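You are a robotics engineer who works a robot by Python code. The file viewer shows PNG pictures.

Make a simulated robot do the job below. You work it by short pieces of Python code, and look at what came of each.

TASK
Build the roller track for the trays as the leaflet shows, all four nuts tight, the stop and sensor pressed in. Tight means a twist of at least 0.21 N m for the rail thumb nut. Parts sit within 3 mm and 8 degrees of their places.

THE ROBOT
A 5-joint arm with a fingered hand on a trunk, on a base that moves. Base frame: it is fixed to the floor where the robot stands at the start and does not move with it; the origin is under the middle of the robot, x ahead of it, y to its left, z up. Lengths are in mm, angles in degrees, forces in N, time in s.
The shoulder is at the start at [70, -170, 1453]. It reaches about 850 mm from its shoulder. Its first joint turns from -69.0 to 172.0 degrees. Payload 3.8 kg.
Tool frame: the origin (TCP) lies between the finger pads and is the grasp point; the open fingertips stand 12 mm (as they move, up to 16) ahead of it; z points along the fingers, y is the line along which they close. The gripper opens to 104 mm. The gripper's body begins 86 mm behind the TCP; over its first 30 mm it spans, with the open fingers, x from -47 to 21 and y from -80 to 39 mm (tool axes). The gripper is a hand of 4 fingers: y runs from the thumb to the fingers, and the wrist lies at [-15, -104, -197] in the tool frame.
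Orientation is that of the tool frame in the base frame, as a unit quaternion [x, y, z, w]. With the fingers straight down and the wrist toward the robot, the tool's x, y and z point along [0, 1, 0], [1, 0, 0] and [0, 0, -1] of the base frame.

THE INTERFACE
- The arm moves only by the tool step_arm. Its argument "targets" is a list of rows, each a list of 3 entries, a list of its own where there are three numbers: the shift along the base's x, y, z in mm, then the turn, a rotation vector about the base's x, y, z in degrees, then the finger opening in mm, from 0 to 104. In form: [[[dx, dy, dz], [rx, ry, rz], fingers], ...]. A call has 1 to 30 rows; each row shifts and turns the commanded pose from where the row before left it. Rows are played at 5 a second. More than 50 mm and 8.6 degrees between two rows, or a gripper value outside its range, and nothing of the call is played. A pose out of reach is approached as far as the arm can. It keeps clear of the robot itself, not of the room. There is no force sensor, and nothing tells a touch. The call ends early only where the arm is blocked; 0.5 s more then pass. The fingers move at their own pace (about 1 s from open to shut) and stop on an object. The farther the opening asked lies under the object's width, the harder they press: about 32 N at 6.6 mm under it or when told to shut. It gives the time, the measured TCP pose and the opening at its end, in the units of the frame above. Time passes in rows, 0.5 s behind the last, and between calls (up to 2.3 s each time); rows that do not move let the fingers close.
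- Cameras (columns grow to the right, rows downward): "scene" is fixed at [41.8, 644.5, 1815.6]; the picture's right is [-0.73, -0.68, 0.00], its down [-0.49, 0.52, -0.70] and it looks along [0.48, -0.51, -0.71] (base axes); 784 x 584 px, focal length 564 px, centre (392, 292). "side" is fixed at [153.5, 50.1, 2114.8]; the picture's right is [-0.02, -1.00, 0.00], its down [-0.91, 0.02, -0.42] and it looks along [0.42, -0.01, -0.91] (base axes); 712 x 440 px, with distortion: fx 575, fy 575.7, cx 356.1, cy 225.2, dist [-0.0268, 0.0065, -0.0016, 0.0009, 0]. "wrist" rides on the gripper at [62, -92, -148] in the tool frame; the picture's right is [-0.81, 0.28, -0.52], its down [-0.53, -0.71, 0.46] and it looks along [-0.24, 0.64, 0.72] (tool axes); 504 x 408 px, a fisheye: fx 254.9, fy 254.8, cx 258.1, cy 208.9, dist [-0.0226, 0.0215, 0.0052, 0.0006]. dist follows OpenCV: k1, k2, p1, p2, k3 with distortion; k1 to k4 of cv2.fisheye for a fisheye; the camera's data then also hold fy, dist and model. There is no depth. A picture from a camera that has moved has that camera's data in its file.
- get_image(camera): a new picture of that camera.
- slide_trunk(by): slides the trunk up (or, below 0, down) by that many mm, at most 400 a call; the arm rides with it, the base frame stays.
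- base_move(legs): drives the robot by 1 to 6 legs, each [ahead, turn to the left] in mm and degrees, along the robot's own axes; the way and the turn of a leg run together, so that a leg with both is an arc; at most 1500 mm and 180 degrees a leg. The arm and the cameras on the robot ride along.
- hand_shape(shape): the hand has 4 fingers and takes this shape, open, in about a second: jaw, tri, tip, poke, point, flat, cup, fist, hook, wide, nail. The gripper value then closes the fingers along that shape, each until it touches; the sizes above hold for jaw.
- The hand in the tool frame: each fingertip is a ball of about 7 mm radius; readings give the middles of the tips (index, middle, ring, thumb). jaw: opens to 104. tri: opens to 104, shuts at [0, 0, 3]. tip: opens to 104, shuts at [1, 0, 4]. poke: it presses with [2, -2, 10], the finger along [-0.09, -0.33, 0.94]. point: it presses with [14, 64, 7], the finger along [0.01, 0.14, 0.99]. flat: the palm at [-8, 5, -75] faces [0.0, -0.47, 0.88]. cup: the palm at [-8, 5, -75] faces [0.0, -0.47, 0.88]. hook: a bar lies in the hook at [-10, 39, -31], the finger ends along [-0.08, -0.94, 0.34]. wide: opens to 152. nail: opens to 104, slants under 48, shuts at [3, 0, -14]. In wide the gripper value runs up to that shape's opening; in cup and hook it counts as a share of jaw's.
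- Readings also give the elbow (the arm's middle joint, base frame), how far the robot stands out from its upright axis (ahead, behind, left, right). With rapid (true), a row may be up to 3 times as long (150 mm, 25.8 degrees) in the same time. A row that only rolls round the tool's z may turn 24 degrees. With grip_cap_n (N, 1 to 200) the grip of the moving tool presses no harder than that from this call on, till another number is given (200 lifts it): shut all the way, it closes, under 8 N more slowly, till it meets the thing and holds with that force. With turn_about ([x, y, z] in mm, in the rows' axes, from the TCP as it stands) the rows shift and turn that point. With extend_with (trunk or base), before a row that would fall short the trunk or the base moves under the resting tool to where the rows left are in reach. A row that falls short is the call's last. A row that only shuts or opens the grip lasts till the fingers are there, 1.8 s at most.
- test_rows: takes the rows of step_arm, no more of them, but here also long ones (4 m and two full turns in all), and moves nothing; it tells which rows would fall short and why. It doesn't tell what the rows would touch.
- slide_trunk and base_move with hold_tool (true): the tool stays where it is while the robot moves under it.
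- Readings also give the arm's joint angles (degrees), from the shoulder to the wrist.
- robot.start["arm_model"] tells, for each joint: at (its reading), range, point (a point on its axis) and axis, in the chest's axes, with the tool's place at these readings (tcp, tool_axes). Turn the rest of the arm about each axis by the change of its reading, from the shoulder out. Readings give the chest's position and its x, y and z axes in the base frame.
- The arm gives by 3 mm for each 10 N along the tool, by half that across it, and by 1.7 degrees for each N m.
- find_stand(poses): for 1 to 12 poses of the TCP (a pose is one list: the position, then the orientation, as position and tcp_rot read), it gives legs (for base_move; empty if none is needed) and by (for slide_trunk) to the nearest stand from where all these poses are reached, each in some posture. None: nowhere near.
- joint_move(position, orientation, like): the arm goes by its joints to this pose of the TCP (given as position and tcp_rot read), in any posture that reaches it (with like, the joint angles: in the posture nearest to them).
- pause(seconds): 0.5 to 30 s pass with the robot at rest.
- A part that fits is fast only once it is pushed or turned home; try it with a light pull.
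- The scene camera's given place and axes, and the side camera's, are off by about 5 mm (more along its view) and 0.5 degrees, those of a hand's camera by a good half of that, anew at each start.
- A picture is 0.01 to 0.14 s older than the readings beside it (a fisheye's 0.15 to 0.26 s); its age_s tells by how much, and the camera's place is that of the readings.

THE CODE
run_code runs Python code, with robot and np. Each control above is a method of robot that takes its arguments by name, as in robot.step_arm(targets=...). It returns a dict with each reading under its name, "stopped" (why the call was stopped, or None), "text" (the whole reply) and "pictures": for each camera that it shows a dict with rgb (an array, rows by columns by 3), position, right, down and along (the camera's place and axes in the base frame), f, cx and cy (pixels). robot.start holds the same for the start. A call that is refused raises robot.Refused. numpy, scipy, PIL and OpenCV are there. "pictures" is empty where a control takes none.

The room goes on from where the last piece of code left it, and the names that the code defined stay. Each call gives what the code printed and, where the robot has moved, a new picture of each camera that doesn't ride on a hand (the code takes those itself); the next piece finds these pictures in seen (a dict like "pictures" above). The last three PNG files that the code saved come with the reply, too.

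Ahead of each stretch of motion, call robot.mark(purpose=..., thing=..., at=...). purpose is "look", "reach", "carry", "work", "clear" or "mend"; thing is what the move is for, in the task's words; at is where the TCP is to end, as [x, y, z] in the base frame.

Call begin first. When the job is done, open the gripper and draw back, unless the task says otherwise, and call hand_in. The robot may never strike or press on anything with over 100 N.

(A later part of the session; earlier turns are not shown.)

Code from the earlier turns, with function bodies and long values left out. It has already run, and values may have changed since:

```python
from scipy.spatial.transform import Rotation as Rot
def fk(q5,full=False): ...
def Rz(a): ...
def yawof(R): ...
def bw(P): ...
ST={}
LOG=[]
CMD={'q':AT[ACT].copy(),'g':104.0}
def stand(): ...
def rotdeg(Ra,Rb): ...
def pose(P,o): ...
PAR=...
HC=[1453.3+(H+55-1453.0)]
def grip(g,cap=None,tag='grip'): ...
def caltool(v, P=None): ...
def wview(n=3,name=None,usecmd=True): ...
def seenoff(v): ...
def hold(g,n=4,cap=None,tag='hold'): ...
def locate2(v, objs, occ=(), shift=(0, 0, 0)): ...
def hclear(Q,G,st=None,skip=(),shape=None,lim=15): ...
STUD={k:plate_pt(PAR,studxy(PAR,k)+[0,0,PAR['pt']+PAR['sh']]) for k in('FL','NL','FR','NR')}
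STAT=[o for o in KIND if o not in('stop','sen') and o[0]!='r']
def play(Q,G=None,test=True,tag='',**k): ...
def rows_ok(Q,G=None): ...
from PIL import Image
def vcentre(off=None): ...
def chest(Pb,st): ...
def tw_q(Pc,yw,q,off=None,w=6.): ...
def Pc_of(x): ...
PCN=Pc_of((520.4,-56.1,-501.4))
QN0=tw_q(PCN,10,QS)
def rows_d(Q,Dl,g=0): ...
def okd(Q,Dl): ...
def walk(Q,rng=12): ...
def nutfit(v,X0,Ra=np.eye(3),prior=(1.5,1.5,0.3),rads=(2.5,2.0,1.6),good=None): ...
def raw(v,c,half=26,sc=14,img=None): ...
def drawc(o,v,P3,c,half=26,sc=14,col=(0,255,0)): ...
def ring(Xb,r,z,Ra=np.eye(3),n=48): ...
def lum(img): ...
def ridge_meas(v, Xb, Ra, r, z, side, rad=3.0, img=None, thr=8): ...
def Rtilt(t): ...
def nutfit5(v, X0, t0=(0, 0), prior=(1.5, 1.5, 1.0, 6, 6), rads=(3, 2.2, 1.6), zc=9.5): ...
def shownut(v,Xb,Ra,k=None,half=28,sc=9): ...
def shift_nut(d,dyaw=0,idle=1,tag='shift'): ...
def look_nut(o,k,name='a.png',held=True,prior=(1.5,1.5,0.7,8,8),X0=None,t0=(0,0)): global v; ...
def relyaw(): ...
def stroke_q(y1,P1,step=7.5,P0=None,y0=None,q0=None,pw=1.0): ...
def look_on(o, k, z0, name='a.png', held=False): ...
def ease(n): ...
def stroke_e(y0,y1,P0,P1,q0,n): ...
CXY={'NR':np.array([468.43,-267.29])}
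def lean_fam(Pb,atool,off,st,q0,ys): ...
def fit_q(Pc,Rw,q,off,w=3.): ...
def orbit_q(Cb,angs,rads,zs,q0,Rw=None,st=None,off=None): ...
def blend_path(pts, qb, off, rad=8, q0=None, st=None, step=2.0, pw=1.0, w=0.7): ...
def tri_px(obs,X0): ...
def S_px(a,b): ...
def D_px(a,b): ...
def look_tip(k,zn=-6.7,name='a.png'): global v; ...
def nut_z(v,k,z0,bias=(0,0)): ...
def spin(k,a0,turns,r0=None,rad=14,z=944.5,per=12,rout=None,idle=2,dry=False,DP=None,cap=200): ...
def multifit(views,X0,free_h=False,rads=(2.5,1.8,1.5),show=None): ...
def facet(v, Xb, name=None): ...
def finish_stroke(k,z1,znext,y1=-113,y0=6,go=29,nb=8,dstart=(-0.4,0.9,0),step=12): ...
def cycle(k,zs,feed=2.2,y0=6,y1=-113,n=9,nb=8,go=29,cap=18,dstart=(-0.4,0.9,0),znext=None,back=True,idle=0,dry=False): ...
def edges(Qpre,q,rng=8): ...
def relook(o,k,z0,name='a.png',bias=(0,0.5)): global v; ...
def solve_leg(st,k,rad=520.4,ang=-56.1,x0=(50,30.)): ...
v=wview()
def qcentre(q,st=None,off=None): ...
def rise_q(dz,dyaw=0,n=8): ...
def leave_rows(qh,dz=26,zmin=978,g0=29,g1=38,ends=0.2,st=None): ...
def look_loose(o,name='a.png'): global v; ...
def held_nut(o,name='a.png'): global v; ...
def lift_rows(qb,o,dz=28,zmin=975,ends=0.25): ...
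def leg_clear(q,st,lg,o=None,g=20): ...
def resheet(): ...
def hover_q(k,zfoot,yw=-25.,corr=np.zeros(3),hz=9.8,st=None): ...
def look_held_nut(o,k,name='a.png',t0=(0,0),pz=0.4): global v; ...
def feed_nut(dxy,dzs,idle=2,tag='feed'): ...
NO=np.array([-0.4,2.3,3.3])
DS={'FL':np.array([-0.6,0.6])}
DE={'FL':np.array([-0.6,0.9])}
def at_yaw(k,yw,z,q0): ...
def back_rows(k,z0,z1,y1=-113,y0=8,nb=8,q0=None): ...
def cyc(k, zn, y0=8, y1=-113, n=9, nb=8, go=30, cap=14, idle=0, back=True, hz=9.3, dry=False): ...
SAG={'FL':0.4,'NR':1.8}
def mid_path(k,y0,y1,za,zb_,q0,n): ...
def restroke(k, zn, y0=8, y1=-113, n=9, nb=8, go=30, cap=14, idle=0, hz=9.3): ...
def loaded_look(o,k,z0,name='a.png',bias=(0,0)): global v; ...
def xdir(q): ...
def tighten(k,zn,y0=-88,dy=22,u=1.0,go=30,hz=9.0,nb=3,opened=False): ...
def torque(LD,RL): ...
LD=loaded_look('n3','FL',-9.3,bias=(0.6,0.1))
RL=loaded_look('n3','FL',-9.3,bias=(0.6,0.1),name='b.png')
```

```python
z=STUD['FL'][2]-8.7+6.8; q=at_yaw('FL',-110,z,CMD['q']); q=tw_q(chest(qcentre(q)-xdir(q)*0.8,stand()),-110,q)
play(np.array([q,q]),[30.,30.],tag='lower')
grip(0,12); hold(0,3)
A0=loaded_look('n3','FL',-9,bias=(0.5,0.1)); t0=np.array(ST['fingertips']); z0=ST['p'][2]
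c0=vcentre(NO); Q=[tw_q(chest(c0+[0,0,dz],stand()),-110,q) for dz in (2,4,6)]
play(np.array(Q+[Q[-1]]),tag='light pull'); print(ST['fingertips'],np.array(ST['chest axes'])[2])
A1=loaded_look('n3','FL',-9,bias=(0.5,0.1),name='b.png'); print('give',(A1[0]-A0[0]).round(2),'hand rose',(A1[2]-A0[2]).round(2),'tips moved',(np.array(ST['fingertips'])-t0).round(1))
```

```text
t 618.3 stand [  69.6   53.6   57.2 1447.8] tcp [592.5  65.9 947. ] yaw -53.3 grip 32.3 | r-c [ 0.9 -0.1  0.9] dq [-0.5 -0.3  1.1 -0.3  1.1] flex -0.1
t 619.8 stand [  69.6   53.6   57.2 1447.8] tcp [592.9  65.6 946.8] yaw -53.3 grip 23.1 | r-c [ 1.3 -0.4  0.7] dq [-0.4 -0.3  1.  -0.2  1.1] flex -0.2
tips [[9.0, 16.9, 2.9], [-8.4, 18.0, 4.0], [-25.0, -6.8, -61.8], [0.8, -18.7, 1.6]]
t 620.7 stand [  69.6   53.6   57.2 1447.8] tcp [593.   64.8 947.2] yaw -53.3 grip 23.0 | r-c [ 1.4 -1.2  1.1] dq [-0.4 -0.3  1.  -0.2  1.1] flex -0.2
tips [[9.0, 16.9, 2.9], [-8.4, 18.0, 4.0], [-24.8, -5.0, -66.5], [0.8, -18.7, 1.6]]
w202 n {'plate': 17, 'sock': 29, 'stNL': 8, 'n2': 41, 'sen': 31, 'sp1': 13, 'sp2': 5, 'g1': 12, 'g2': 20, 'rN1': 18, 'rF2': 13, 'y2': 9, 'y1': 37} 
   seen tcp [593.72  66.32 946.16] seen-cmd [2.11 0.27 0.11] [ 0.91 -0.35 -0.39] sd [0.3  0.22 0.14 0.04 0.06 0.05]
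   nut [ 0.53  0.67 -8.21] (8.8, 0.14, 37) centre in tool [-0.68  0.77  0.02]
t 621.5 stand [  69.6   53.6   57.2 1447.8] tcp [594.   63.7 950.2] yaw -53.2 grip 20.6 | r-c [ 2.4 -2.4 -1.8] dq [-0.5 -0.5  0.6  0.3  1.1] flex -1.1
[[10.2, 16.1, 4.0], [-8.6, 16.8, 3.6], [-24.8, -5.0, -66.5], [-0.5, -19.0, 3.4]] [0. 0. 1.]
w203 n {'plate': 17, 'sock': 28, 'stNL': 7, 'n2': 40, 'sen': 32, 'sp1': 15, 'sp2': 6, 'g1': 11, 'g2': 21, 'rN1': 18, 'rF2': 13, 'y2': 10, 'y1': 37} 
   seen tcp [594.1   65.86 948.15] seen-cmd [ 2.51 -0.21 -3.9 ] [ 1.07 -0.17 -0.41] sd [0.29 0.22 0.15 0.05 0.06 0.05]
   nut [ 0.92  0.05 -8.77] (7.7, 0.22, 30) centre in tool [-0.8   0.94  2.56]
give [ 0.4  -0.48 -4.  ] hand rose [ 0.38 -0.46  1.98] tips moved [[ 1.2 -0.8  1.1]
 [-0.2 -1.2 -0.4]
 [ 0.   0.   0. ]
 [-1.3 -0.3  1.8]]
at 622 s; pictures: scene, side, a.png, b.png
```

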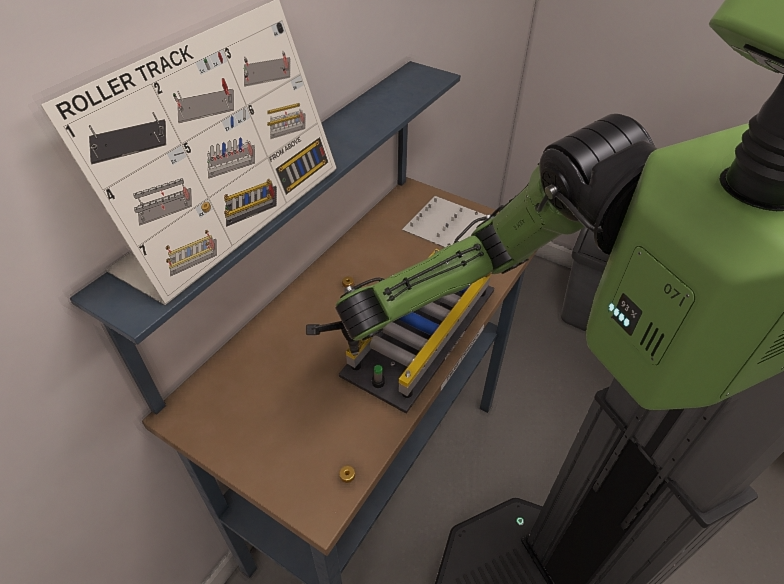

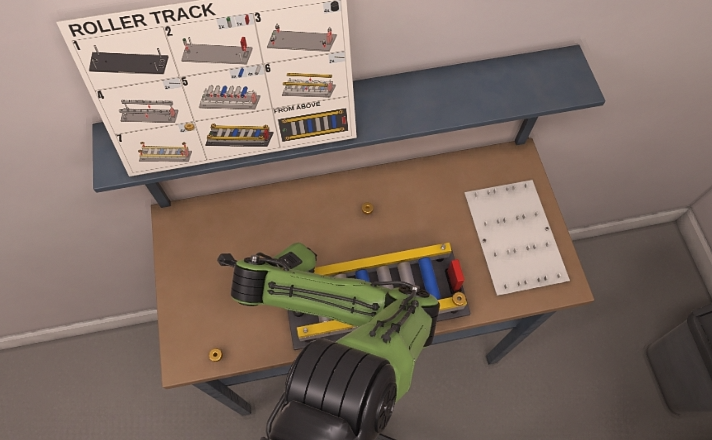

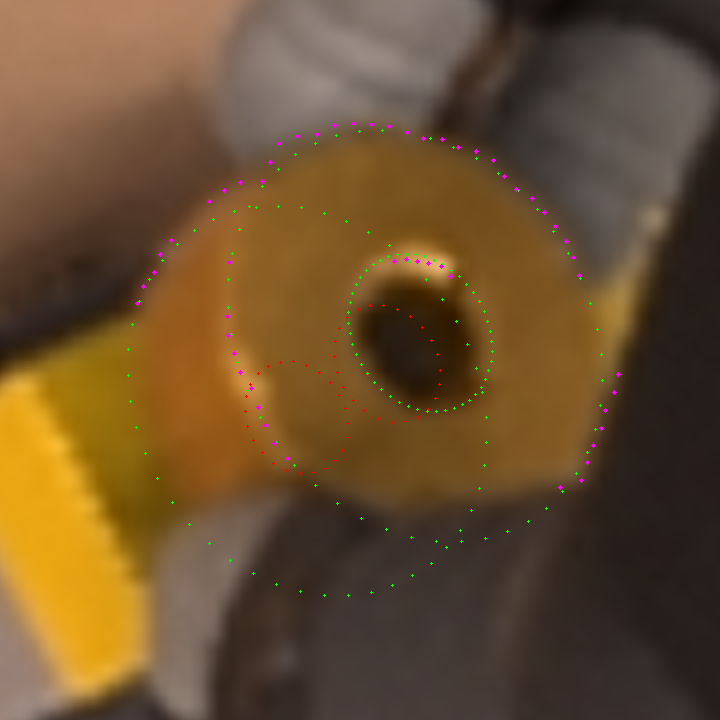

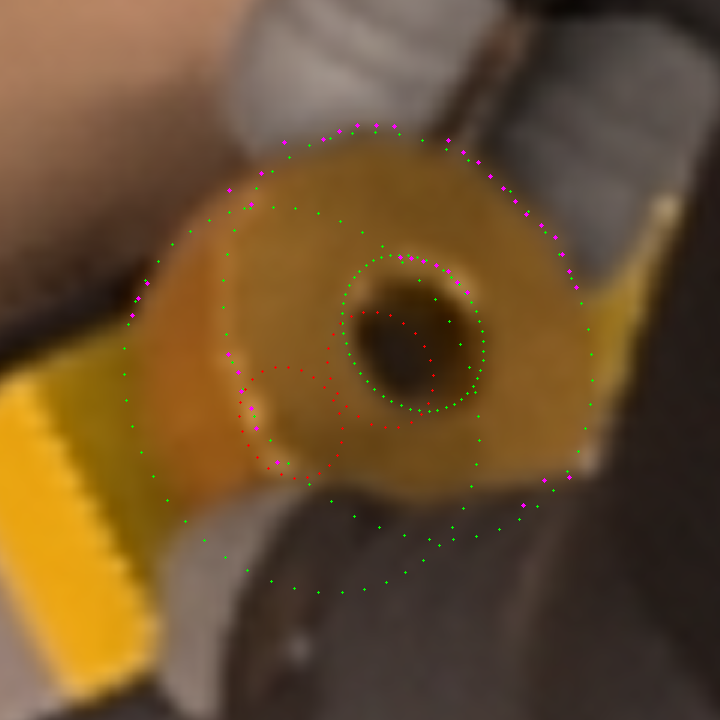

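```python
import inspect
print({k:ST[k] for k in ST if k not in ('pictures','text')})
print(CMD); print(stand(), relyaw(), vcentre(NO), CXY, DS, DE, SAG, HC, PCN, QN0, STAT)
for o in ['n1','n2','n3','n4']: print(o,pose(PAR,o)[1].round(1))
```

```text
{'position': [572.3, 171.4, 950.2], 'tcp_rot': [0.916, 0.402, 0.002, -0.006], 'grip_width': 20.6, 'fingertips': [[10.2, 16.1, 4.0], [-8.6, 16.8, 3.6], [-24.8, -5.0, -66.5], [-0.5, -19.0, 3.4]], 'joint angles': [-14.3, 34.0, 0.0, 108.3, 0.0, -108.0, 115.2], 'chest position': [65.1, 64.5, 1448.5], 'chest axes': [[0.3778, 0.9259, -0.001], [-0.9259, 0.3778, 0.001], [0.0013, 0.0005, 1.0]], 'robot x, y, heading': [63.8, 64.7, 68.0], 'clock': 621.5, 'shape': 'tri', 'elbow': [409.0, -44.2, 1168.9], 'stands out': [406.0, 272.0, 309.0, 481.0], 'Rc': array([[ 0.38, -0.93,  0.  ],
       [ 0.93,  0.38,  0.  ],
       [ 0.  ,  0.  ,  1.  ]]), 'pc': array([  58.57,   65.41, 1447.83]), 'q': array([ -14.3,   34. ,  108.3, -108. ,  115.2]), 'p': array([572.3, 171.4, 950.2]), 'R': array([[ 0.68,  0.74, -0.  ],
       [ 0.74, -0.68,  0.01],
       [ 0.01, -0.01, -1.  ]]), 'trunk travel left (down, up)': [-901.0, 39.0]}
{'q': array([ -13.76,   34.5 ,  107.69, -108.29,  114.11]), 'g': 0.0, 'p': array([ 292.97, -432.26, -495.79]), 'R': array([[ 0.94, -0.34, -0.  ],
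       [-0.34, -0.94, -0.  ],
       [ 0.  ,  0.  , -1.  ]])}
[  69.55   53.58   57.24 1447.83] -109.99984697820852 [592.67  63.99 948.74] {'NR': array([ 468.7, -266.8]), 'FL': array([593.87,  63.63])} {'FL': array([-1.16,  0.68])} {'FL': array([-0.6,  0.9])} {'FL': 0.4, 'NR': 1.8} [1444.6] [ 290.25 -431.94 -501.4 ] [-54.29  74.35 102.61  -6.47  66.19] ['plate', 'sock', 'slot', 'scL', 'scR', 'stFL', 'stNL', 'stFR', 'stNR', 'n1', 'n2', 'sen', 'stop', 'sp1', 'sp2', 'sp3', 'sp4', 'g1', 'g2', 'rF1', 'rN1', 'rF2', 'rN2', 'rF3', 'rN3', 'y2', 'y1']
n1 [470.5 267.7 861.9]
n2 [ 753.1 -128.9  861.9]
n3 [594.7  64.9 938.9]
n4 [ 469.  -265.4  936. ]
at 622 s; pictures: none, as the robot has not moved
```

```python
print(LOG[-1])
```

```text
('light pull', {'position': [572.3, 171.4, 950.2], 'tcp_rot': [0.916, 0.402, 0.002, -0.006], 'grip_width': 20.6, 'fingertips': [[10.2, 16.1, 4.0], [-8.6, 16.8, 3.6], [-24.8, -5.0, -66.5], [-0.5, -19.0, 3.4]], 'joint angles': [-14.3, 34.0, 0.0, 108.3, 0.0, -108.0, 115.2], 'chest position': [65.1, 64.5, 1448.5], 'chest axes': [[0.3778, 0.9259, -0.001], [-0.9259, 0.3778, 0.001], [0.0013, 0.0005, 1.0]], 'robot x, y, heading': [63.8, 64.7, 68.0], 'clock': 621.5, 'shape': 'tri', 'elbow': [409.0, -44.2, 1168.9], 'stands out': [406.0, 272.0, 309.0, 481.0], 'Rc': array([[ 0.38, -0.93,  0.  ],
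       [ 0.93,  0.38,  0.  ],
       [ 0.  ,  0.  ,  1.  ]]), 'pc': array([  58.57,   65.41, 1447.83]), 'q': array([ -14.3,   34. ,  108.3, -108. ,  115.2]), 'p': array([572.3, 171.4, 950.2]), 'R': array([[ 0.68,  0.74, -0.  ],
       [ 0.74, -0.68,  0.01],
       [ 0.01, -0.01, -1.  ]]), 'trunk travel left (down, up)': [-901.0, 39.0]}, array([ -13.76,   34.5 ,  107.69, -108.29,  114.11]))
at 622 s; pictures: none, as the robot has not moved
```

```python
def logline(i):
    tag,s,q=LOG[i]; R=s['Rc'].T@Rot.from_quat(s['tcp_rot']).as_matrix(); p=s['Rc'].T@(np.array(s['position'])-s['pc']); pc,Rc=fk(q)
    rv=np.degrees(Rot.from_matrix(R@Rc.T).as_rotvec()); f=s['fingertips']
    print(i,'%-12s'%tag[:12],'t%.0f'%s['clock'],'yaw%6.1f'%yawof(Rc),'dyaw%5.2f'%rv[2],'dp',(Rc.T@(p-pc)).round(1),'w',s['grip_width'],f[0][:2],f[1][:2],f[3][:2],'dq5 %.1f'%(s['q'][4]-q[4]))
for i in range(len(LOG)-70,len(LOG)): logline(i)
```

```text
w 31.3 [9.8, 21.8] [-9.1, 21.9] [-1.6, -20.9] dq5 0.9
282 off the nut  t470 yaw  19.8 dyaw 0.09 dp [-2.1 -0.5  1.7] w 36.2 [8.8, 24.0] [-7.3, 25.0] [0.2, -25.6] dq5 0.9
283 poke         t472 yaw  19.8 dyaw 0.09 dp [-2.  -0.9  1.7] w 0.1 [2.1, 3.7] [-9.2, -3.0] [10.5, 1.4] dq5 0.9
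284 beside the n t474 yaw  13.7 dyaw-0.05 dp [ 0.5 -1.7  1.3] w 0.1 [1.8, 1.0] [-9.4, -4.0] [5.2, -2.8] dq5 0.8
285 spin         t477 yaw  14.7 dyaw 0.04 dp [-1.4 -1.3  1.9] w 0.1 [2.7, -0.2] [-9.4, -4.0] [5.2, -2.8] dq5 0.3
286 spin         t480 yaw  15.0 dyaw-0.20 dp [-1.4  1.2  1.4] w 0.1 [1.9, 2.9] [-9.4, -4.0] [5.2, -2.8] dq5 0.5
287 spin         t486 yaw  14.9 dyaw 0.13 dp [-2.8  4.1  4.3] w 0.1 [-1.2, 20.2] [-9.4, -4.0] [5.2, -2.8] dq5 0.6
288 hold         t487 yaw  14.9 dyaw-0.13 dp [-0.8 -1.3  1.6] w 0.1 [0.4, 4.9] [-9.4, -4.0] [5.2, -2.8] dq5 0.8
289 spin         t490 yaw  15.2 dyaw 0.17 dp [-3.5 -0.2  3.4] w 0.1 [1.1, 6.8] [-9.4, -4.0] [5.2, -2.8] dq5 0.7
290 finger up    t492 yaw  19.8 dyaw-0.16 dp [-0.2  0.4  1.5] w 0.1 [1.7, 2.0] [-9.4, -4.0] [5.2, -2.8] dq5 0.8
291 tri          t493 yaw  19.8 dyaw-0.17 dp [-0.5  0.3  1.6] w 92.0 [8.1, 53.6] [-9.2, 51.2] [0.2, -56.1] dq5 0.7
292 round the nu t496 yaw   6.0 dyaw-0.25 dp [-2.1  1.   0.7] w 28.4 [8.7, 22.0] [-7.8, 21.5] [0.2, -23.3] dq5 1.2
293 grip         t497 yaw   6.0 dyaw-0.36 dp [-1.9  0.9  1. ] w 21.8 [8.4, 19.4] [-8.8, 18.3] [1.1, -16.2] dq5 1.1
294 hold         t498 yaw   6.0 dyaw-0.36 dp [-2.   1.2  0.9] w 21.9 [8.4, 19.4] [-8.8, 18.3] [1.1, -16.2] dq5 1.2
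295 turn 20      t499 yaw -14.0 dyaw-0.31 dp [-0.8  0.2  0.9] w 21.0 [9.0, 18.3] [-8.8, 18.3] [-1.3, -17.4] dq5 0.9
296 turn 45      t502 yaw -59.0 dyaw-0.17 dp [-0.5 -0.8 -0.5] w 21.1 [8.8, 18.0] [-9.3, 17.7] [0.4, -16.6] dq5 1.6
297 stroke       t506 yaw   6.0 dyaw 0.15 dp [-1.2  0.3  3.4] w 27.3 [8.8, 20.4] [-8.1, 20.1] [0.4, -20.5] dq5 0.6
298 stroke       t510 yaw   6.0 dyaw 0.00 dp [-1.   0.2  3.1] w 30.8 [8.7, 21.4] [-8.3, 21.5] [-1.4, -22.6] dq5 0.8
299 stroke       t515 yaw   6.0 dyaw 0.00 dp [-1.4  0.8 -0.1] w 29.9 [9.1, 22.5] [-8.8, 22.2] [0.0, -23.4] dq5 0.7
300 stroke       t520 yaw   6.0 dyaw 0.00 dp [-1.4  0.5  2.1] w 28.9 [9.1, 22.5] [-9.0, 21.0] [0.0, -23.4] dq5 1.0
301 stroke       t524 yaw   6.0 dyaw-0.10 dp [-1.2  1.1  1.9] w 29.2 [8.8, 21.5] [-9.0, 21.0] [0.2, -22.2] dq5 1.0
302 pinch        t525 yaw   6.0 dyaw-0.26 dp [-0.2  0.2  0.5] w 22.4 [8.8, 20.0] [-9.2, 18.9] [0.3, -17.2] dq5 0.6
303 hold         t526 yaw   6.0 dyaw-0.26 dp [0.1 0.7 0.8] w 20.4 [9.4, 17.7] [-9.4, 18.4] [-0.7, -15.8] dq5 0.5
304 turn 45      t528 yaw -39.0 dyaw 0.03 dp [-1.6 -0.8  0.3] w 18.9 [9.4, 17.7] [-9.4, 16.2] [-5.4, -16.1] dq5 1.3
305 grip         t528 yaw -39.0 dyaw-0.13 dp [-0.1  0.2  0.6] w 26.1 [9.9, 20.7] [-9.4, 19.6] [-5.1, -18.4] dq5 1.3
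306 back         t530 yaw   2.0 dyaw-0.20 dp [-1.  -0.4 -0.5] w 30.2 [9.5, 22.0] [-9.5, 21.6] [-0.7, -23.6] dq5 1.1
307 grip         t531 yaw   2.0 dyaw-0.72 dp [-1.2 -0.4 -0.3] w 17.9 [10.7, 17.1] [-8.6, 16.7] [0.8, -15.6] dq5 1.4
308 hold         t532 yaw   2.0 dyaw-0.56 dp [-0.9 -0.4 -0.3] w 17.7 [10.5, 15.5] [-8.6, 16.7] [0.8, -15.6] dq5 1.3
309 tighten      t534 yaw -48.0 dyaw 0.58 dp [ 4.5 -0.8 -0.4] w 15.6 [9.3, 13.5] [-12.3, 16.5] [-11.2, -14.1] dq5 0.3
310 grip         t535 yaw -48.0 dyaw-0.32 dp [-0.1 -1.1 -0.5] w 29.9 [9.1, 22.4] [-9.0, 21.7] [-0.9, -23.3] dq5 0.7
311 hold         t536 yaw -48.0 dyaw-0.23 dp [-0.2  0.6  0.3] w 29.3 [9.3, 21.1] [-9.0, 21.7] [0.0, -22.1] dq5 0.7
312 over n3      t539 yaw -49.3 dyaw-0.27 dp [-0.4 -1.1  1.2] w 37.1 [9.0, 25.9] [-9.2, 25.5] [0.4, -27.3] dq5 1.0
313 down to n3   t541 yaw -46.8 dyaw-0.29 dp [ 1.  -1.  -0.3] w 33.1 [9.4, 23.2] [-9.2, 22.6] [0.2, -23.9] dq5 1.1
314 grip         t543 yaw -46.8 dyaw-0.29 dp [ 1.  -0.7 -0.4] w 21.2 [8.8, 17.5] [-8.8, 15.9] [0.1, -20.5] dq5 1.1
315 hold         t543 yaw -46.8 dyaw-0.29 dp [ 0.9 -0.6 -0.3] w 21.7 [8.8, 17.5] [-8.8, 15.9] [0.1, -20.5] dq5 1.1
316 lift n3      t546 yaw -39.0 dyaw-0.07 dp [ 1.5 -1.2 -1.2] w 20.8 [8.8, 17.5] [-8.5, 14.9] [0.1, -20.5] dq5 0.6
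317 base         t548 yaw -39.0 dyaw-0.20 dp [ 3.1 -4.5 -4.9] w 20.8 [8.8, 17.5] [-8.5, 14.9] [-0.1, -19.4] dq5 0.6
318 over FL      t550 yaw -25.0 dyaw-0.06 dp [ 0.3 -0.3  0. ] w 21.2 [7.7, 15.6] [-8.7, 15.5] [0.0, -20.3] dq5 0.2
319 feed         t551 yaw -25.0 dyaw-0.05 dp [ 1.9  2.  -0.5] w 21.3 [7.7, 15.6] [-8.7, 15.5] [0.4, -18.8] dq5 0.3
320 feed         t552 yaw -25.0 dyaw-0.06 dp [-0.1  1.  -0.1] w 19.8 [8.5, 17.1] [-8.5, 16.4] [0.4, -18.8] dq5 0.3
321 trunk        t553 yaw -25.0 dyaw-0.07 dp [ 0.4  0.6 -0.7] w 21.3 [8.5, 17.1] [-8.5, 16.4] [0.1, -18.3] dq5 -0.2
322 pause        t554 yaw -25.0 dyaw-0.07 dp [ 0.3  0.6 -0.8] w 21.4 [8.5, 17.1] [-8.5, 16.4] [0.1, -18.3] dq5 -0.4
323 first stroke t556 yaw-113.0 dyaw-0.37 dp [ 0.4 -0.8 -1.3] w 20.8 [7.8, 15.4] [-9.1, 15.5] [0.4, -19.6] dq5 0.8
324 back         t558 yaw   8.0 dyaw-0.27 dp [ 0.2 -0.2 -0.6] w 30.9 [8.5, 22.4] [-7.0, 22.2] [0.2, -22.7] dq5 0.1
325 stroke       t563 yaw   8.0 dyaw-0.38 dp [-0.6 -0.3 -1.1] w 31.0 [9.2, 22.9] [-9.2, 21.8] [-0.7, -22.3] dq5 0.5
326 stroke       t568 yaw   8.0 dyaw-0.38 dp [-0.   0.8 -1.8] w 31.0 [8.4, 22.0] [-9.2, 21.8] [-0.3, -22.8] dq5 0.9
327 stroke       t572 yaw   8.0 dyaw-0.04 dp [-0.8 -1.2 -1.6] w 31.0 [9.1, 22.1] [-9.2, 21.8] [-1.0, -23.5] dq5 0.8
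328 stroke       t576 yaw   8.0 dyaw-0.15 dp [-0.8 -1.  -1.2] w 29.7 [7.7, 20.7] [-7.6, 22.2] [0.3, -23.6] dq5 0.5
329 stroke       t581 yaw   8.0 dyaw-0.03 dp [-1.9 -0.7 -2.3] w 30.2 [9.0, 23.1] [-9.4, 22.6] [-0.5, -24.8] dq5 0.7
330 stroke       t586 yaw   8.0 dyaw-0.03 dp [-0.9 -0.8 -0.8] w 29.6 [9.0, 23.1] [-9.4, 22.6] [-0.2, -22.2] dq5 0.7
331 stroke       t590 yaw   8.0 dyaw-0.14 dp [-1.1  0.2 -2.2] w 29.5 [9.0, 23.1] [-9.4, 22.6] [-0.2, -22.2] dq5 0.7
332 stroke       t595 yaw   8.0 dyaw-0.03 dp [-1.4  0.4 -1.2] w 27.7 [9.0, 23.1] [-9.4, 22.6] [-0.2, -22.2] dq5 0.6
333 stroke       t598 yaw-113.0 dyaw-0.38 dp [-1.4  0.1 -1.5] w 18.7 [8.9, 16.9] [-8.8, 17.2] [-0.9, -18.0] dq5 0.8
334 stroke       t602 yaw-113.0 dyaw-0.38 dp [-2.1  0.6 -2.4] w 19.0 [9.7, 17.4] [-9.9, 16.5] [-2.8, -16.9] dq5 0.8
335 back         t605 yaw -62.0 dyaw-0.36 dp [-0.6  0.5 -1.3] w 30.8 [8.0, 21.1] [-8.8, 21.8] [-0.1, -23.3] dq5 0.8
336 grip         t606 yaw -62.0 dyaw-0.36 dp [-0.6  0.6 -1. ] w 20.2 [9.2, 15.3] [-8.3, 16.6] [0.1, -18.8] dq5 0.7
337 hold         t606 yaw -62.0 dyaw-0.52 dp [-1.1  0.5 -1.1] w 16.9 [10.6, 14.6] [-8.5, 14.4] [-0.6, -17.6] dq5 0.8
338 tighten      t608 yaw-110.0 dyaw-0.40 dp [-7.7  2.1 -0.1] w 13.0 [10.8, 16.8] [-9.5, 4.6] [-4.4, -14.0] dq5 0.9
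339 grip         t610 yaw-110.0 dyaw-0.40 dp [-1.   2.   0.2] w 34.0 [7.8, 23.5] [-9.1, 23.7] [-0.5, -24.3] dq5 1.0
340 hold         t611 yaw-110.0 dyaw-0.40 dp [-0.   0.9  0.3] w 34.0 [7.8, 23.5] [-9.1, 23.7] [-0.5, -24.3] dq5 1.0
341 back         t612 yaw -88.0 dyaw-0.66 dp [0.2 1.1 0.2] w 30.2 [8.7, 23.2] [-9.1, 21.8] [-0.6, -22.4] dq5 0.7
342 grip         t613 yaw -88.0 dyaw-0.73 dp [-0.7  0.5 -0.7] w 18.2 [9.9, 14.8] [-9.1, 15.4] [0.4, -18.1] dq5 0.8
343 hold         t614 yaw -88.0 dyaw-0.67 dp [-0.3  0.5 -0.4] w 16.8 [7.7, 15.6] [-10.5, 15.8] [-1.3, -18.0] dq5 0.7
344 tighten      t616 yaw-110.0 dyaw-0.25 dp [-2.1  0.7 -1.4] w 12.9 [11.1, 12.0] [-5.6, 17.0] [-6.4, -17.0] dq5 1.1
345 grip         t617 yaw-110.0 dyaw-0.51 dp [-0.2  1.6 -0.6] w 32.0 [9.3, 21.7] [-8.3, 21.6] [-0.7, -22.4] dq5 1.2
346 hold         t617 yaw-110.0 dyaw-0.51 dp [-0.2  1.6 -0.5] w 32.3 [9.3, 21.7] [-8.3, 21.6] [-0.7, -22.4] dq5 1.2
347 lower        t618 yaw-110.0 dyaw-0.51 dp [ 0.6  0.6 -0.9] w 32.3 [9.3, 21.7] [-8.3, 21.6] [-0.7, -22.4] dq5 1.1
348 grip         t620 yaw-110.0 dyaw-0.51 dp [ 0.9  1.1 -0.7] w 23.1 [9.0, 16.9] [-8.4, 18.0] [0.8, -18.7] dq5 1.1
349 hold         t621 yaw-110.0 dyaw-0.51 dp [ 0.4  1.8 -1.2] w 23.0 [9.0, 16.9] [-8.4, 18.0] [0.8, -18.7] dq5 1.1
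350 light pull   t622 yaw-110.0 dyaw-0.40 dp [0.5 3.3 1.8] w 20.6 [10.2, 16.1] [-8.6, 16.8] [-0.5, -19.0] dq5 1.1
at 622 s; pictures: none, as the robot has not moved
```

```python
import time
def simtw(N,deg,u0,u1,mu,kf,kt,ki=None,kn=10.,R0=13.2,step=1.0,ky=0.3,uy=0.,fmax=99.):
    # planar quasi-static: hand frame; nut centre c in the hand frame; vectorised over parameter sets
    N,u0,u1,mu,kf,kt,ky,fmax=[np.atleast_1d(np.array(a,float)) for a in (N,u0,u1,mu,kf,kt,ky,fmax)]
    ki=kf if ki is None else np.atleast_1d(ki)
    N,u0,u1,mu,kf,kt,ki,ky,fmax=np.broadcast_arrays(N,u0,u1,mu,kf,kt,ki,ky,fmax); B=len(N)
    x0=np.array([9.,-9.,0.]); K=np.c_[ki,kf,kt]; Fy=np.c_[-N/2,-N/2,N]
    P=np.zeros((B,3,2)); P[:,:,0]=x0; P[:,:,1]=[18.5,18.5,-20.3]; c=np.zeros((B,2)); c[:,0]=-u0
    ft=np.zeros((B,3)); out=[]; ktan=12.; y0=None
    ang=np.arctan2(P[...,1]-c[:,None,1],P[...,0]-c[:,None,0])
    nst=int(deg/step); sub=25
    for s in range(-6,nst+3):
        t=np.clip((s+1)/nst,0,1); u=u0+(u1-u0)*t; dth=np.radians(step)/sub if 0<=s<nst else 0.
        if s==0: y0=P[...,1].copy()
        for it in range(sub):
            d=P-c[:,None]; r=np.linalg.norm(d,axis=2); n=d/r[...,None]; tg=np.stack([-n[...,1],n[...,0]],-1)
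            a2=np.arctan2(d[...,1],d[...,0]); da=(a2-ang+np.pi)%(2*np.pi)-np.pi; ang=a2
            fn=np.maximum(0,R0+7-r)*kn
            ft=np.clip(ft+ktan*(da*r+dth*R0),-mu[:,None]*fn,mu[:,None]*fn)   # on the nut, tightening > 0
            F=fn[...,None]*n-ft[...,None]*tg    # on the tips
            A=np.stack([np.clip(-K*(P[...,0]-x0),-fmax[:,None],fmax[:,None]),Fy*min(1,(s+7)/4)-(0 if y0 is None else ky[:,None]*(P[...,1]-y0))],-1)
            P=P+0.025*(F+A); c=c+0.012*(-F.sum(1)-6.7*(c-np.c_[-u,-uy+0*u]))
        if s>=0: out.append(ft.sum(1)*R0/1000)
    return P,c+np.c_[u1,uy+0*u1],np.array(out)
t_=time.time()
rng=np.random.default_rng(0); B=4000
mu=rng.uniform(0.45,1.3,B); kf=np.exp(rng.uniform(np.log(0.7),np.log(15),B)); kt=np.exp(rng.uniform(np.log(0.7),np.log(15),B)); ky=np.exp(rng.uniform(np.log(0.05),np.log(4),B)); fmax=rng.uniform(8,60,B)
runs={'334':(14,60,[[9.7,17.4],[-9.9,16.5],[-2.8,-16.9]],-1.0,None),'338':(32,46,[[10.8,16.8],[-9.5,4.6],[-4.4,-14.0]],-7.0,0.05),'344':(32,22,[[11.1,12.0],[-5.6,17.0],[-6.4,-17.0]],-1.8,0.05),'309':(32,47,[[9.3,13.5],[-12.3,16.5],[-11.2,-14.1]],4.6,0.36)}
cost=np.zeros(B); info={}
for k,(N,deg,tips,dpx,T) in runs.items():
    best=np.full(B,1e9); bi=np.zeros((B,3))
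    for u in ([-1,0.5,2] if k!='309' else [-7,-5,-3,-1]):
        P,e,Tq=simtw(N,deg,u*0.3,u,mu,kf,kt,ky=ky,fmax=fmax,step=2.)
        D=P-np.array(tips); D[...,1]-=D[...,1].mean(1,keepdims=True)
        c_=(np.minimum(D**2,25)).sum((1,2))/1.5+np.minimum((-e[:,0]-dpx)**2,25)/1.5+(0 if T is None else np.minimum((Tq[-1]-T)**2/0.08**2,16))
        m=c_<best; best[m]=c_[m]; bi[m]=np.c_[np.full(B,u),Tq[-1],Tq.max(0)][m]
    cost+=best; info[k]=(best,bi)
print(time.time()-t_)
for i in np.argsort(cost)[:14]: print('%.0f mu %.2f kf %.1f kt %.1f ky %.2f fmax %.0f'%(cost[i],mu[i],kf[i],kt[i],ky[i],fmax[i]),{k:(round(info[k][0][i]),info[k][1][i].round(2).tolist()) for k in runs})
```

```text
21.831750869750977
127 mu 0.48 kf 7.6 kt 1.9 ky 1.87 fmax 57 {'334': (9, [2.0, 0.19, 0.19]), '338': (77, [-1.0, 0.23, 0.28]), '344': (13, [2.0, 0.18, 0.21]), '309': (27, [-1.0, 0.23, 0.28])}
127 mu 0.55 kf 8.8 kt 1.0 ky 1.69 fmax 39 {'334': (21, [-1.0, 0.14, 0.15]), '338': (72, [2.0, 0.16, 0.19]), '344': (13, [2.0, 0.09, 0.11]), '309': (22, [-3.0, 0.17, 0.22])}
128 mu 0.54 kf 10.2 kt 1.9 ky 1.96 fmax 44 {'334': (12, [2.0, 0.22, 0.22]), '338': (80, [-1.0, 0.27, 0.33]), '344': (15, [2.0, 0.21, 0.23]), '309': (22, [-1.0, 0.27, 0.33])}
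129 mu 0.48 kf 11.3 kt 2.8 ky 3.42 fmax 60 {'334': (2, [-1.0, 0.18, 0.18]), '338': (67, [-1.0, 0.26, 0.29]), '344': (22, [2.0, 0.32, 0.34]), '309': (38, [-1.0, 0.26, 0.29])}
130 mu 0.57 kf 14.9 kt 0.8 ky 1.77 fmax 55 {'334': (21, [-1.0, 0.13, 0.14]), '338': (72, [2.0, 0.18, 0.2]), '344': (16, [2.0, 0.09, 0.12]), '309': (21, [-3.0, 0.14, 0.23])}
131 mu 0.46 kf 4.9 kt 2.8 ky 2.64 fmax 21 {'334': (2, [-1.0, 0.17, 0.17]), '338': (73, [-1.0, 0.24, 0.29]), '344': (16, [2.0, 0.24, 0.26]), '309': (40, [-1.0, 0.24, 0.29])}
131 mu 0.47 kf 8.5 kt 1.1 ky 1.95 fmax 28 {'334': (20, [0.5, 0.16, 0.16]), '338': (74, [-1.0, 0.15, 0.2]), '344': (13, [2.0, 0.11, 0.13]), '309': (24, [-1.0, 0.15, 0.2])}
131 mu 0.57 kf 9.8 kt 0.8 ky 2.22 fmax 43 {'334': (20, [-1.0, 0.13, 0.14]), '338': (74, [2.0, 0.19, 0.21]), '344': (14, [2.0, 0.08, 0.11]), '309': (23, [-1.0, 0.2, 0.23])}
131 mu 0.58 kf 11.8 kt 1.4 ky 0.73 fmax 47 {'334': (22, [-1.0, 0.17, 0.19]), '338': (70, [2.0, 0.15, 0.19]), '344': (13, [2.0, 0.12, 0.15]), '309': (26, [-5.0, 0.27, 0.3])}
131 mu 0.57 kf 13.2 kt 2.6 ky 0.20 fmax 45 {'334': (8, [0.5, 0.26, 0.27]), '338': (75, [2.0, 0.26, 0.31]), '344': (15, [2.0, 0.23, 0.25]), '309': (33, [-1.0, 0.29, 0.34])}
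132 mu 0.54 kf 10.0 kt 3.0 ky 1.73 fmax 58 {'334': (3, [-1.0, 0.22, 0.22]), '338': (79, [-1.0, 0.33, 0.42]), '344': (19, [2.0, 0.29, 0.31]), '309': (32, [-1.0, 0.33, 0.42])}
132 mu 0.65 kf 11.3 kt 0.9 ky 1.86 fmax 36 {'334': (21, [-1.0, 0.16, 0.17]), '338': (74, [2.0, 0.2, 0.22]), '344': (15, [2.0, 0.1, 0.13]), '309': (22, [-3.0, 0.28, 0.31])}
132 mu 0.53 kf 12.1 kt 1.8 ky 2.41 fmax 57 {'334': (12, [2.0, 0.21, 0.21]), '338': (79, [-1.0, 0.24, 0.3]), '344': (16, [2.0, 0.22, 0.24]), '309': (25, [-1.0, 0.24, 0.3])}
132 mu 0.60 kf 10.6 kt 1.2 ky 1.98 fmax 58 {'334': (20, [-1.0, 0.18, 0.18]), '338': (77, [2.0, 0.26, 0.28]), '344': (14, [2.0, 0.14, 0.16]), '309': (21, [-3.0, 0.2, 0.28])}
at 622 s; pictures: none, as the robot has not moved
```

```python
def simpos(N,deg,u1,uy1,mu,kf,kt,kyf,kyt,kn=10.,R0=13.2,step=2.0,fmax=99.,ymax=40.):
    N,u1,uy1,mu,kf,kt,kyf,kyt,fmax=np.broadcast_arrays(*[np.atleast_1d(np.array(a,float)) for a in (N,u1,uy1,mu,kf,kt,kyf,kyt,fmax)]); B=len(N)
    x0=np.array([9.,-9.,0.]); K=np.c_[kf,kf,kt]; KY=np.c_[kyf,kyf,kyt]; Fy=np.c_[-N/2,-N/2,N]
    P=np.zeros((B,3,2)); P[:,:,0]=x0; P[:,:,1]=[18.2,18.2,-20.2]; c=np.zeros((B,2)); ft=np.zeros((B,3)); out=[]; y0=None; ktan=12.
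    ang=np.arctan2(P[...,1],P[...,0]); nst=int(deg/step); sub=40
    for s in range(-6,nst+3):
        t=np.clip((s+1)/nst*2,0,1); u=np.c_[u1,uy1]*t; dth=np.radians(step)/sub if 0<=s<nst else 0.
        if s==0: y0=P[...,1].copy()
        for it in range(sub):
            d=P-c[:,None]; r=np.linalg.norm(d,axis=2); n=d/r[...,None]; tg=np.stack([-n[...,1],n[...,0]],-1)
            a2=np.arctan2(d[...,1],d[...,0]); da=(a2-ang+np.pi)%(2*np.pi)-np.pi; ang=a2
            fn=np.maximum(0,R0+7-r)*kn; ft=np.clip(ft+ktan*(da*r+dth*R0),-mu[:,None]*fn,mu[:,None]*fn); F=fn[...,None]*n-ft[...,None]*tg
            fy=Fy*min(1,(s+7)/4)-(0 if y0 is None else KY*(P[...,1]-y0)); fy=np.clip(fy,[-ymax/2,-ymax/2,-ymax],[ymax/2,ymax/2,ymax])
            A=np.stack([np.clip(-K*(P[...,0]-x0),-fmax[:,None],fmax[:,None]),fy],-1)
            P=P+0.025*(F+A); c=c+0.012*(-F.sum(1)-6.7*(c+u))
        if s>=0: out.append(ft.sum(1)*R0/1000)
    return P,c+u,np.array(out)
B=150; rng=np.random.default_rng(1)
mu=rng.uniform(0.48,0.65,B); kf=rng.uniform(4,14,B); kt=rng.uniform(1.2,4,B); kyf=rng.uniform(2,5,B); kyt=2*kyf; fm=rng.uniform(25,60,B)
for N in (20,30):
  for uy in (-4,-2,0,2):
    print('N',N,'uy',uy,end=': ')
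    for u in (-4,-2,0,2,4):
        P,e,Tq=simpos(N,44,u,uy,mu,kf,kt,kyf,kyt,fmax=fm); print('u%+d end %.2f/%.2f pk %.2f |'%(u,np.percentile(Tq[-1],10),np.median(Tq[-1]),np.percentile(Tq.max(0),10)),end=' ')
    print()
```

```text
N 20 uy -4: u-4 end 0.25/0.29 pk 0.25 | u-2 end 0.27/0.31 pk 0.27 | u+0 end 0.28/0.31 pk 0.28 | u+2 end 0.26/0.28 pk 0.26 | u+4 end 0.21/0.24 pk 0.21 | 
N 20 uy -2: u-4 end 0.21/0.25 pk 0.21 | u-2 end 0.24/0.28 pk 0.24 | u+0 end 0.26/0.30 pk 0.26 | u+2 end 0.26/0.29 pk 0.26 | u+4 end 0.24/0.26 pk 0.24 | 
N 20 uy 0: u-4 end 0.15/0.20 pk 0.16 | u-2 end 0.18/0.24 pk 0.19 | u+0 end 0.21/0.26 pk 0.21 | u+2 end 0.23/0.28 pk 0.24 | u+4 end 0.24/0.27 pk 0.24 | 
N 20 uy 2: u-4 end 0.09/0.14 pk 0.14 | u-2 end 0.12/0.18 pk 0.15 | u+0 end 0.15/0.21 pk 0.16 | u+2 end 0.17/0.24 pk 0.18 | u+4 end 0.18/0.26 pk 0.19 | 
N 30 uy -4: u-4 end 0.32/0.39 pk 0.33 | u-2 end 0.36/0.43 pk 0.37 | u+0 end 0.36/0.41 pk 0.37 | u+2 end 0.31/0.35 pk 0.32 | u+4 end 0.25/0.29 pk 0.26 | 
N 30 uy -2: u-4 end 0.25/0.31 pk 0.26 | u-2 end 0.29/0.36 pk 0.30 | u+0 end 0.32/0.40 pk 0.33 | u+2 end 0.34/0.41 pk 0.35 | u+4 end 0.31/0.36 pk 0.31 | 
N 30 uy 0: u-4 end 0.18/0.23 pk 0.22 | u-2 end 0.21/0.29 pk 0.24 | u+0 end 0.24/0.32 pk 0.26 | u+2 end 0.27/0.36 pk 0.28 | u+4 end 0.28/0.38 pk 0.29 | 
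N 30 uy 2: u-4 end 0.11/0.16 pk 0.18 | u-2 end 0.14/0.21 pk 0.20 | u+0 end 0.17/0.25 pk 0.20 | u+2 end 0.19/0.28 pk 0.22 | u+4 end 0.21/0.31 pk 0.23 |
at 622 s; pictures: none, as the robot has not moved
```

```python
def ydir(q): return Rz(stand()[2])@fk(q)[1][:,1]
def twist_rows(k,z,y0,dy,q,u=1.0,uy=-2.5,n=7):
    st=stand(); Q=[]
    for t in np.arange(1,n+1)/n:
        q=at_yaw(k,y0-dy*t,z,q); w=min(1,2*t); q=tw_q(chest(qcentre(q)+(xdir(q)*u+ydir(q)*uy)*w,st),y0-dy*t,q); Q.append(q)
    return np.array(Q)
def tighten2(k,zn,y0=-66,dy=44,u=1.0,uy=-2.5,gw=15.5,go=30,hz=8.6,nb=4,dry=False):
    z=STUD[k][2]+zn+hz; qo=at_yaw(k,relyaw()-0.3,z+0.5,CMD['q']); Qr=mid_path(k,relyaw(),y0+0.3,z+0.5,z,qo,nb); qa=at_yaw(k,y0,z,Qr[-1]); Qt=twist_rows(k,z,y0,dy,qa,u,uy)
    Q=np.vstack([qo,qo,Qr,qa,qa,qa,Qt,Qt[-1],Qt[-1]]); G=np.r_[np.full(2+nb,float(go)),np.full(3+len(Qt)+2,float(gw))]
    print(hclear(Q,G,skip=('n1','n2','n3','n4','st'+k),lim=6),rows_ok(Q,G))
    if dry: print([qcentre(q).round(1).tolist() for q in Q]); return
    play(Q,G,tag='tighten',rapid=True,grip_cap_n=200); print('   tips',[ST['fingertips'][i] for i in (0,1,3)])
print(xdir(CMD['q']),ydir(CMD['q']))
tighten2('FL',-8.9,dry=True)
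```

```text
[0.8  0.61 0.  ] [ 0.61 -0.8   0.  ]
{'y2': 3.2} every row is in reach
[[593.3, 64.5, 944.8], [593.3, 64.5, 944.8], [593.4, 64.3, 944.8], [593.6, 64.1, 944.6], [593.7, 63.9, 944.5], [593.8, 63.7, 944.4], [593.8, 63.7, 944.4], [593.8, 63.7, 944.4], [593.8, 63.7, 944.4], [593.1, 64.3, 944.4], [592.5, 65.0, 944.4], [592.1, 65.8, 944.4], [592.0, 66.4, 944.4], [592.2, 66.6, 944.4], [592.4, 66.9, 944.4], [592.6, 67.1, 944.4], [592.6, 67.1, 944.4], [592.6, 67.1, 944.4]]
at 622 s; pictures: scene, side
```

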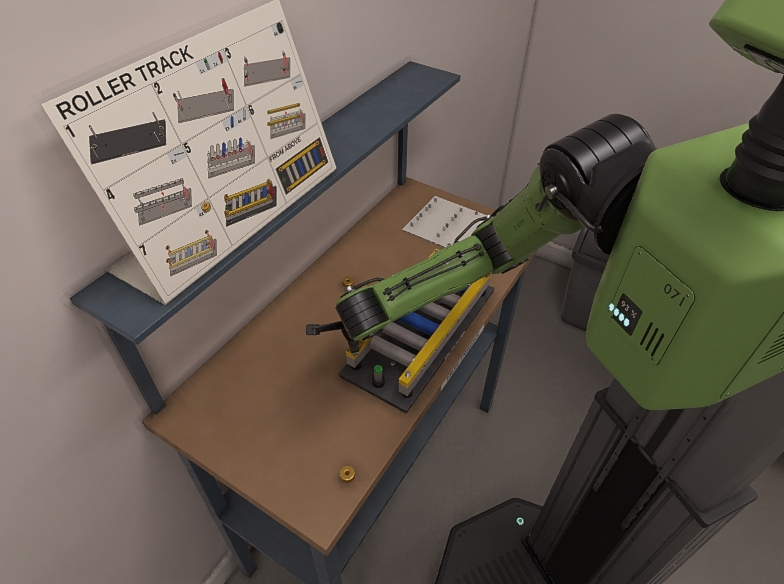

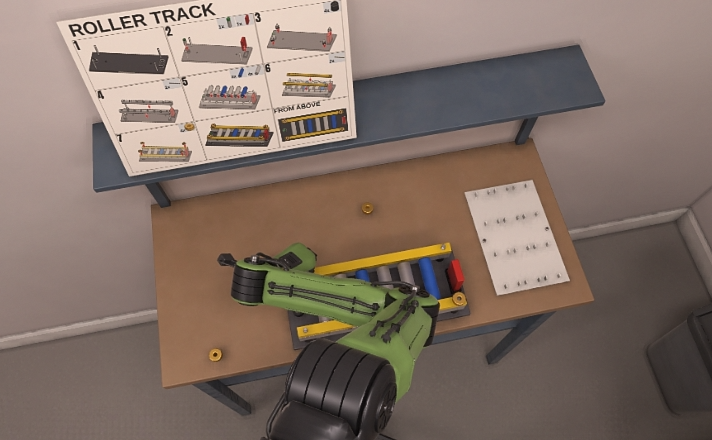

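```python
robot.mark(purpose='work',thing='rail thumb nut',at=bw(np.r_[STUD['FL'][:2],947.]).round(1).tolist())
tighten2('FL',-8.9)
logline(len(LOG)-1)
LD=loaded_look('n3','FL',-8.9); print(LD[0].round(2),LD[1].round(2))
```

```text
{'y2': 3.2} every row is in reach
t 625.6 stand [  69.6   53.6   57.2 1447.8] tcp [595.5  69.1 948.2] yaw -52.9 grip 18.2 | r-c [4.  0.  0.5] dq [-0.3 -0.2  0.9 -0.   0.7] flex -1.1
   tips [[8.9, 13.2, 2.4], [-8.4, 19.8, 4.1], [2.0, -15.3, 2.0]]
351 tighten      t626 yaw-110.0 dyaw-0.15 dp [ 3.2  2.4 -0.6] w 18.2 [8.9, 13.2] [-8.4, 19.8] [2.0, -15.3] dq5 0.7
w204 n {'plate': 18, 'sock': 29, 'stNL': 7, 'n2': 39, 'sen': 32, 'sp1': 15, 'sp2': 6, 'g1': 11, 'g2': 20, 'rN1': 19, 'rF2': 14, 'y2': 7, 'y1': 37} 
   seen tcp [596.23  70.45 947.84] seen-cmd [4.69 1.33 0.16] [ 0.89 -0.37  0.03] sd [0.29 0.23 0.15 0.05 0.06 0.05]
   nut [ 0.23  0.25 -8.5 ] (10.9, 0.21, 16) centre in tool [-5.7   2.72  1.88]
[4.69 1.33 0.16] [ 0.89 -0.37  0.03]
at 626 s; pictures: scene, side, a.png
```

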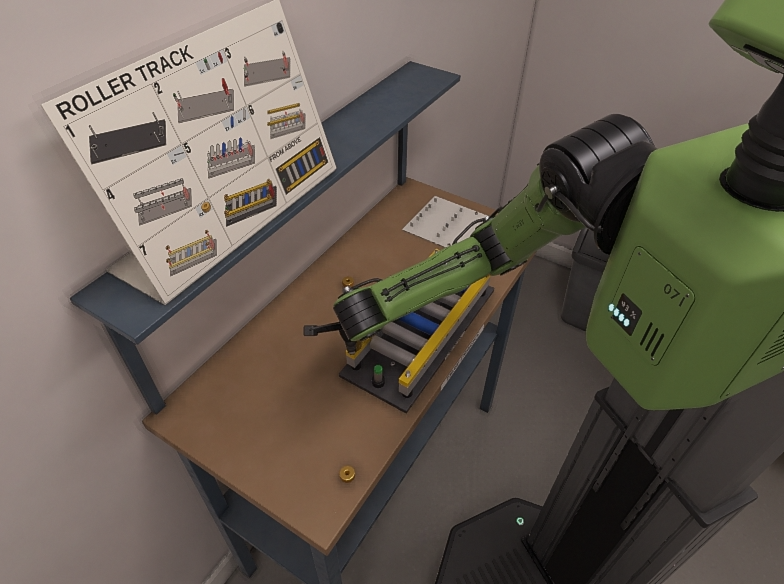

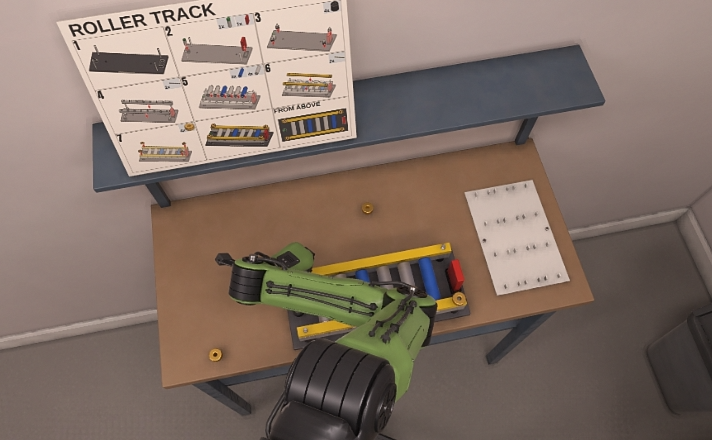

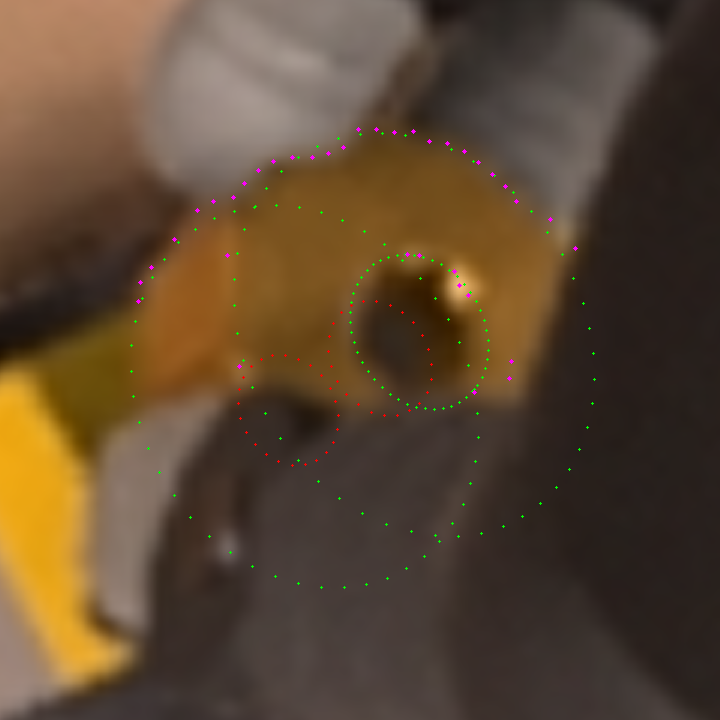

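```python
print('old relaxed',[np.round(x,2) for x in RL[:2]])
robot.mark(purpose='clear',thing='rail thumb nut',at=bw(np.r_[STUD['FL'][:2],947.]).round(1).tolist())
grip(32); logline(len(LOG)-1)
RL2=loaded_look('n3','FL',-8.9); print(RL2[0].round(2),RL2[1].round(2)); torque(LD,RL2)
```

```text
old relaxed [array([ 1.37, -0.22,  0.37]), array([ 0.97, -0.42, -0.36])]
t 627.2 stand [  69.6   53.6   57.2 1447.8] tcp [592.5  68.2 948.4] yaw -53.2 grip 33.7 | r-c [ 1.  -1.   0.7] dq [-0.4 -0.5  0.9 -0.2  0.9] flex -0.1
tips [[8.2, 22.2, 3.9], [-8.9, 23.2, 4.6], [-24.9, -6.6, -55.1], [-0.3, -24.4, 2.5]]
352 grip         t627 yaw-110.0 dyaw-0.40 dp [ 0.2  1.3 -0.7] w 33.7 [8.2, 22.2] [-8.9, 23.2] [-0.3, -24.4] dq5 0.9
w205 n {'plate': 18, 'sock': 28, 'stNL': 8, 'n2': 39, 'sen': 33, 'sp1': 15, 'sp2': 7, 'g1': 11, 'g2': 22, 'rN1': 17, 'rF2': 13, 'y2': 8, 'y1': 41} 
   seen tcp [592.5   69.17 947.36] seen-cmd [ 0.97  0.05 -0.31] [ 0.8  -0.23 -0.33] sd [0.29 0.23 0.15 0.05 0.06 0.05]
   nut [ 0.12  0.48 -8.27] (13.3, 0.09, 42) centre in tool [-1.87  3.71  1.21]
[ 0.97  0.05 -0.31] [ 0.8  -0.23 -0.33]
give [3.73 1.28 0.48] yaw 0.36 tilt [ 0.08 -0.14] -> torque 0.10 Nm
at 627 s; pictures: scene, side, a.png
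```

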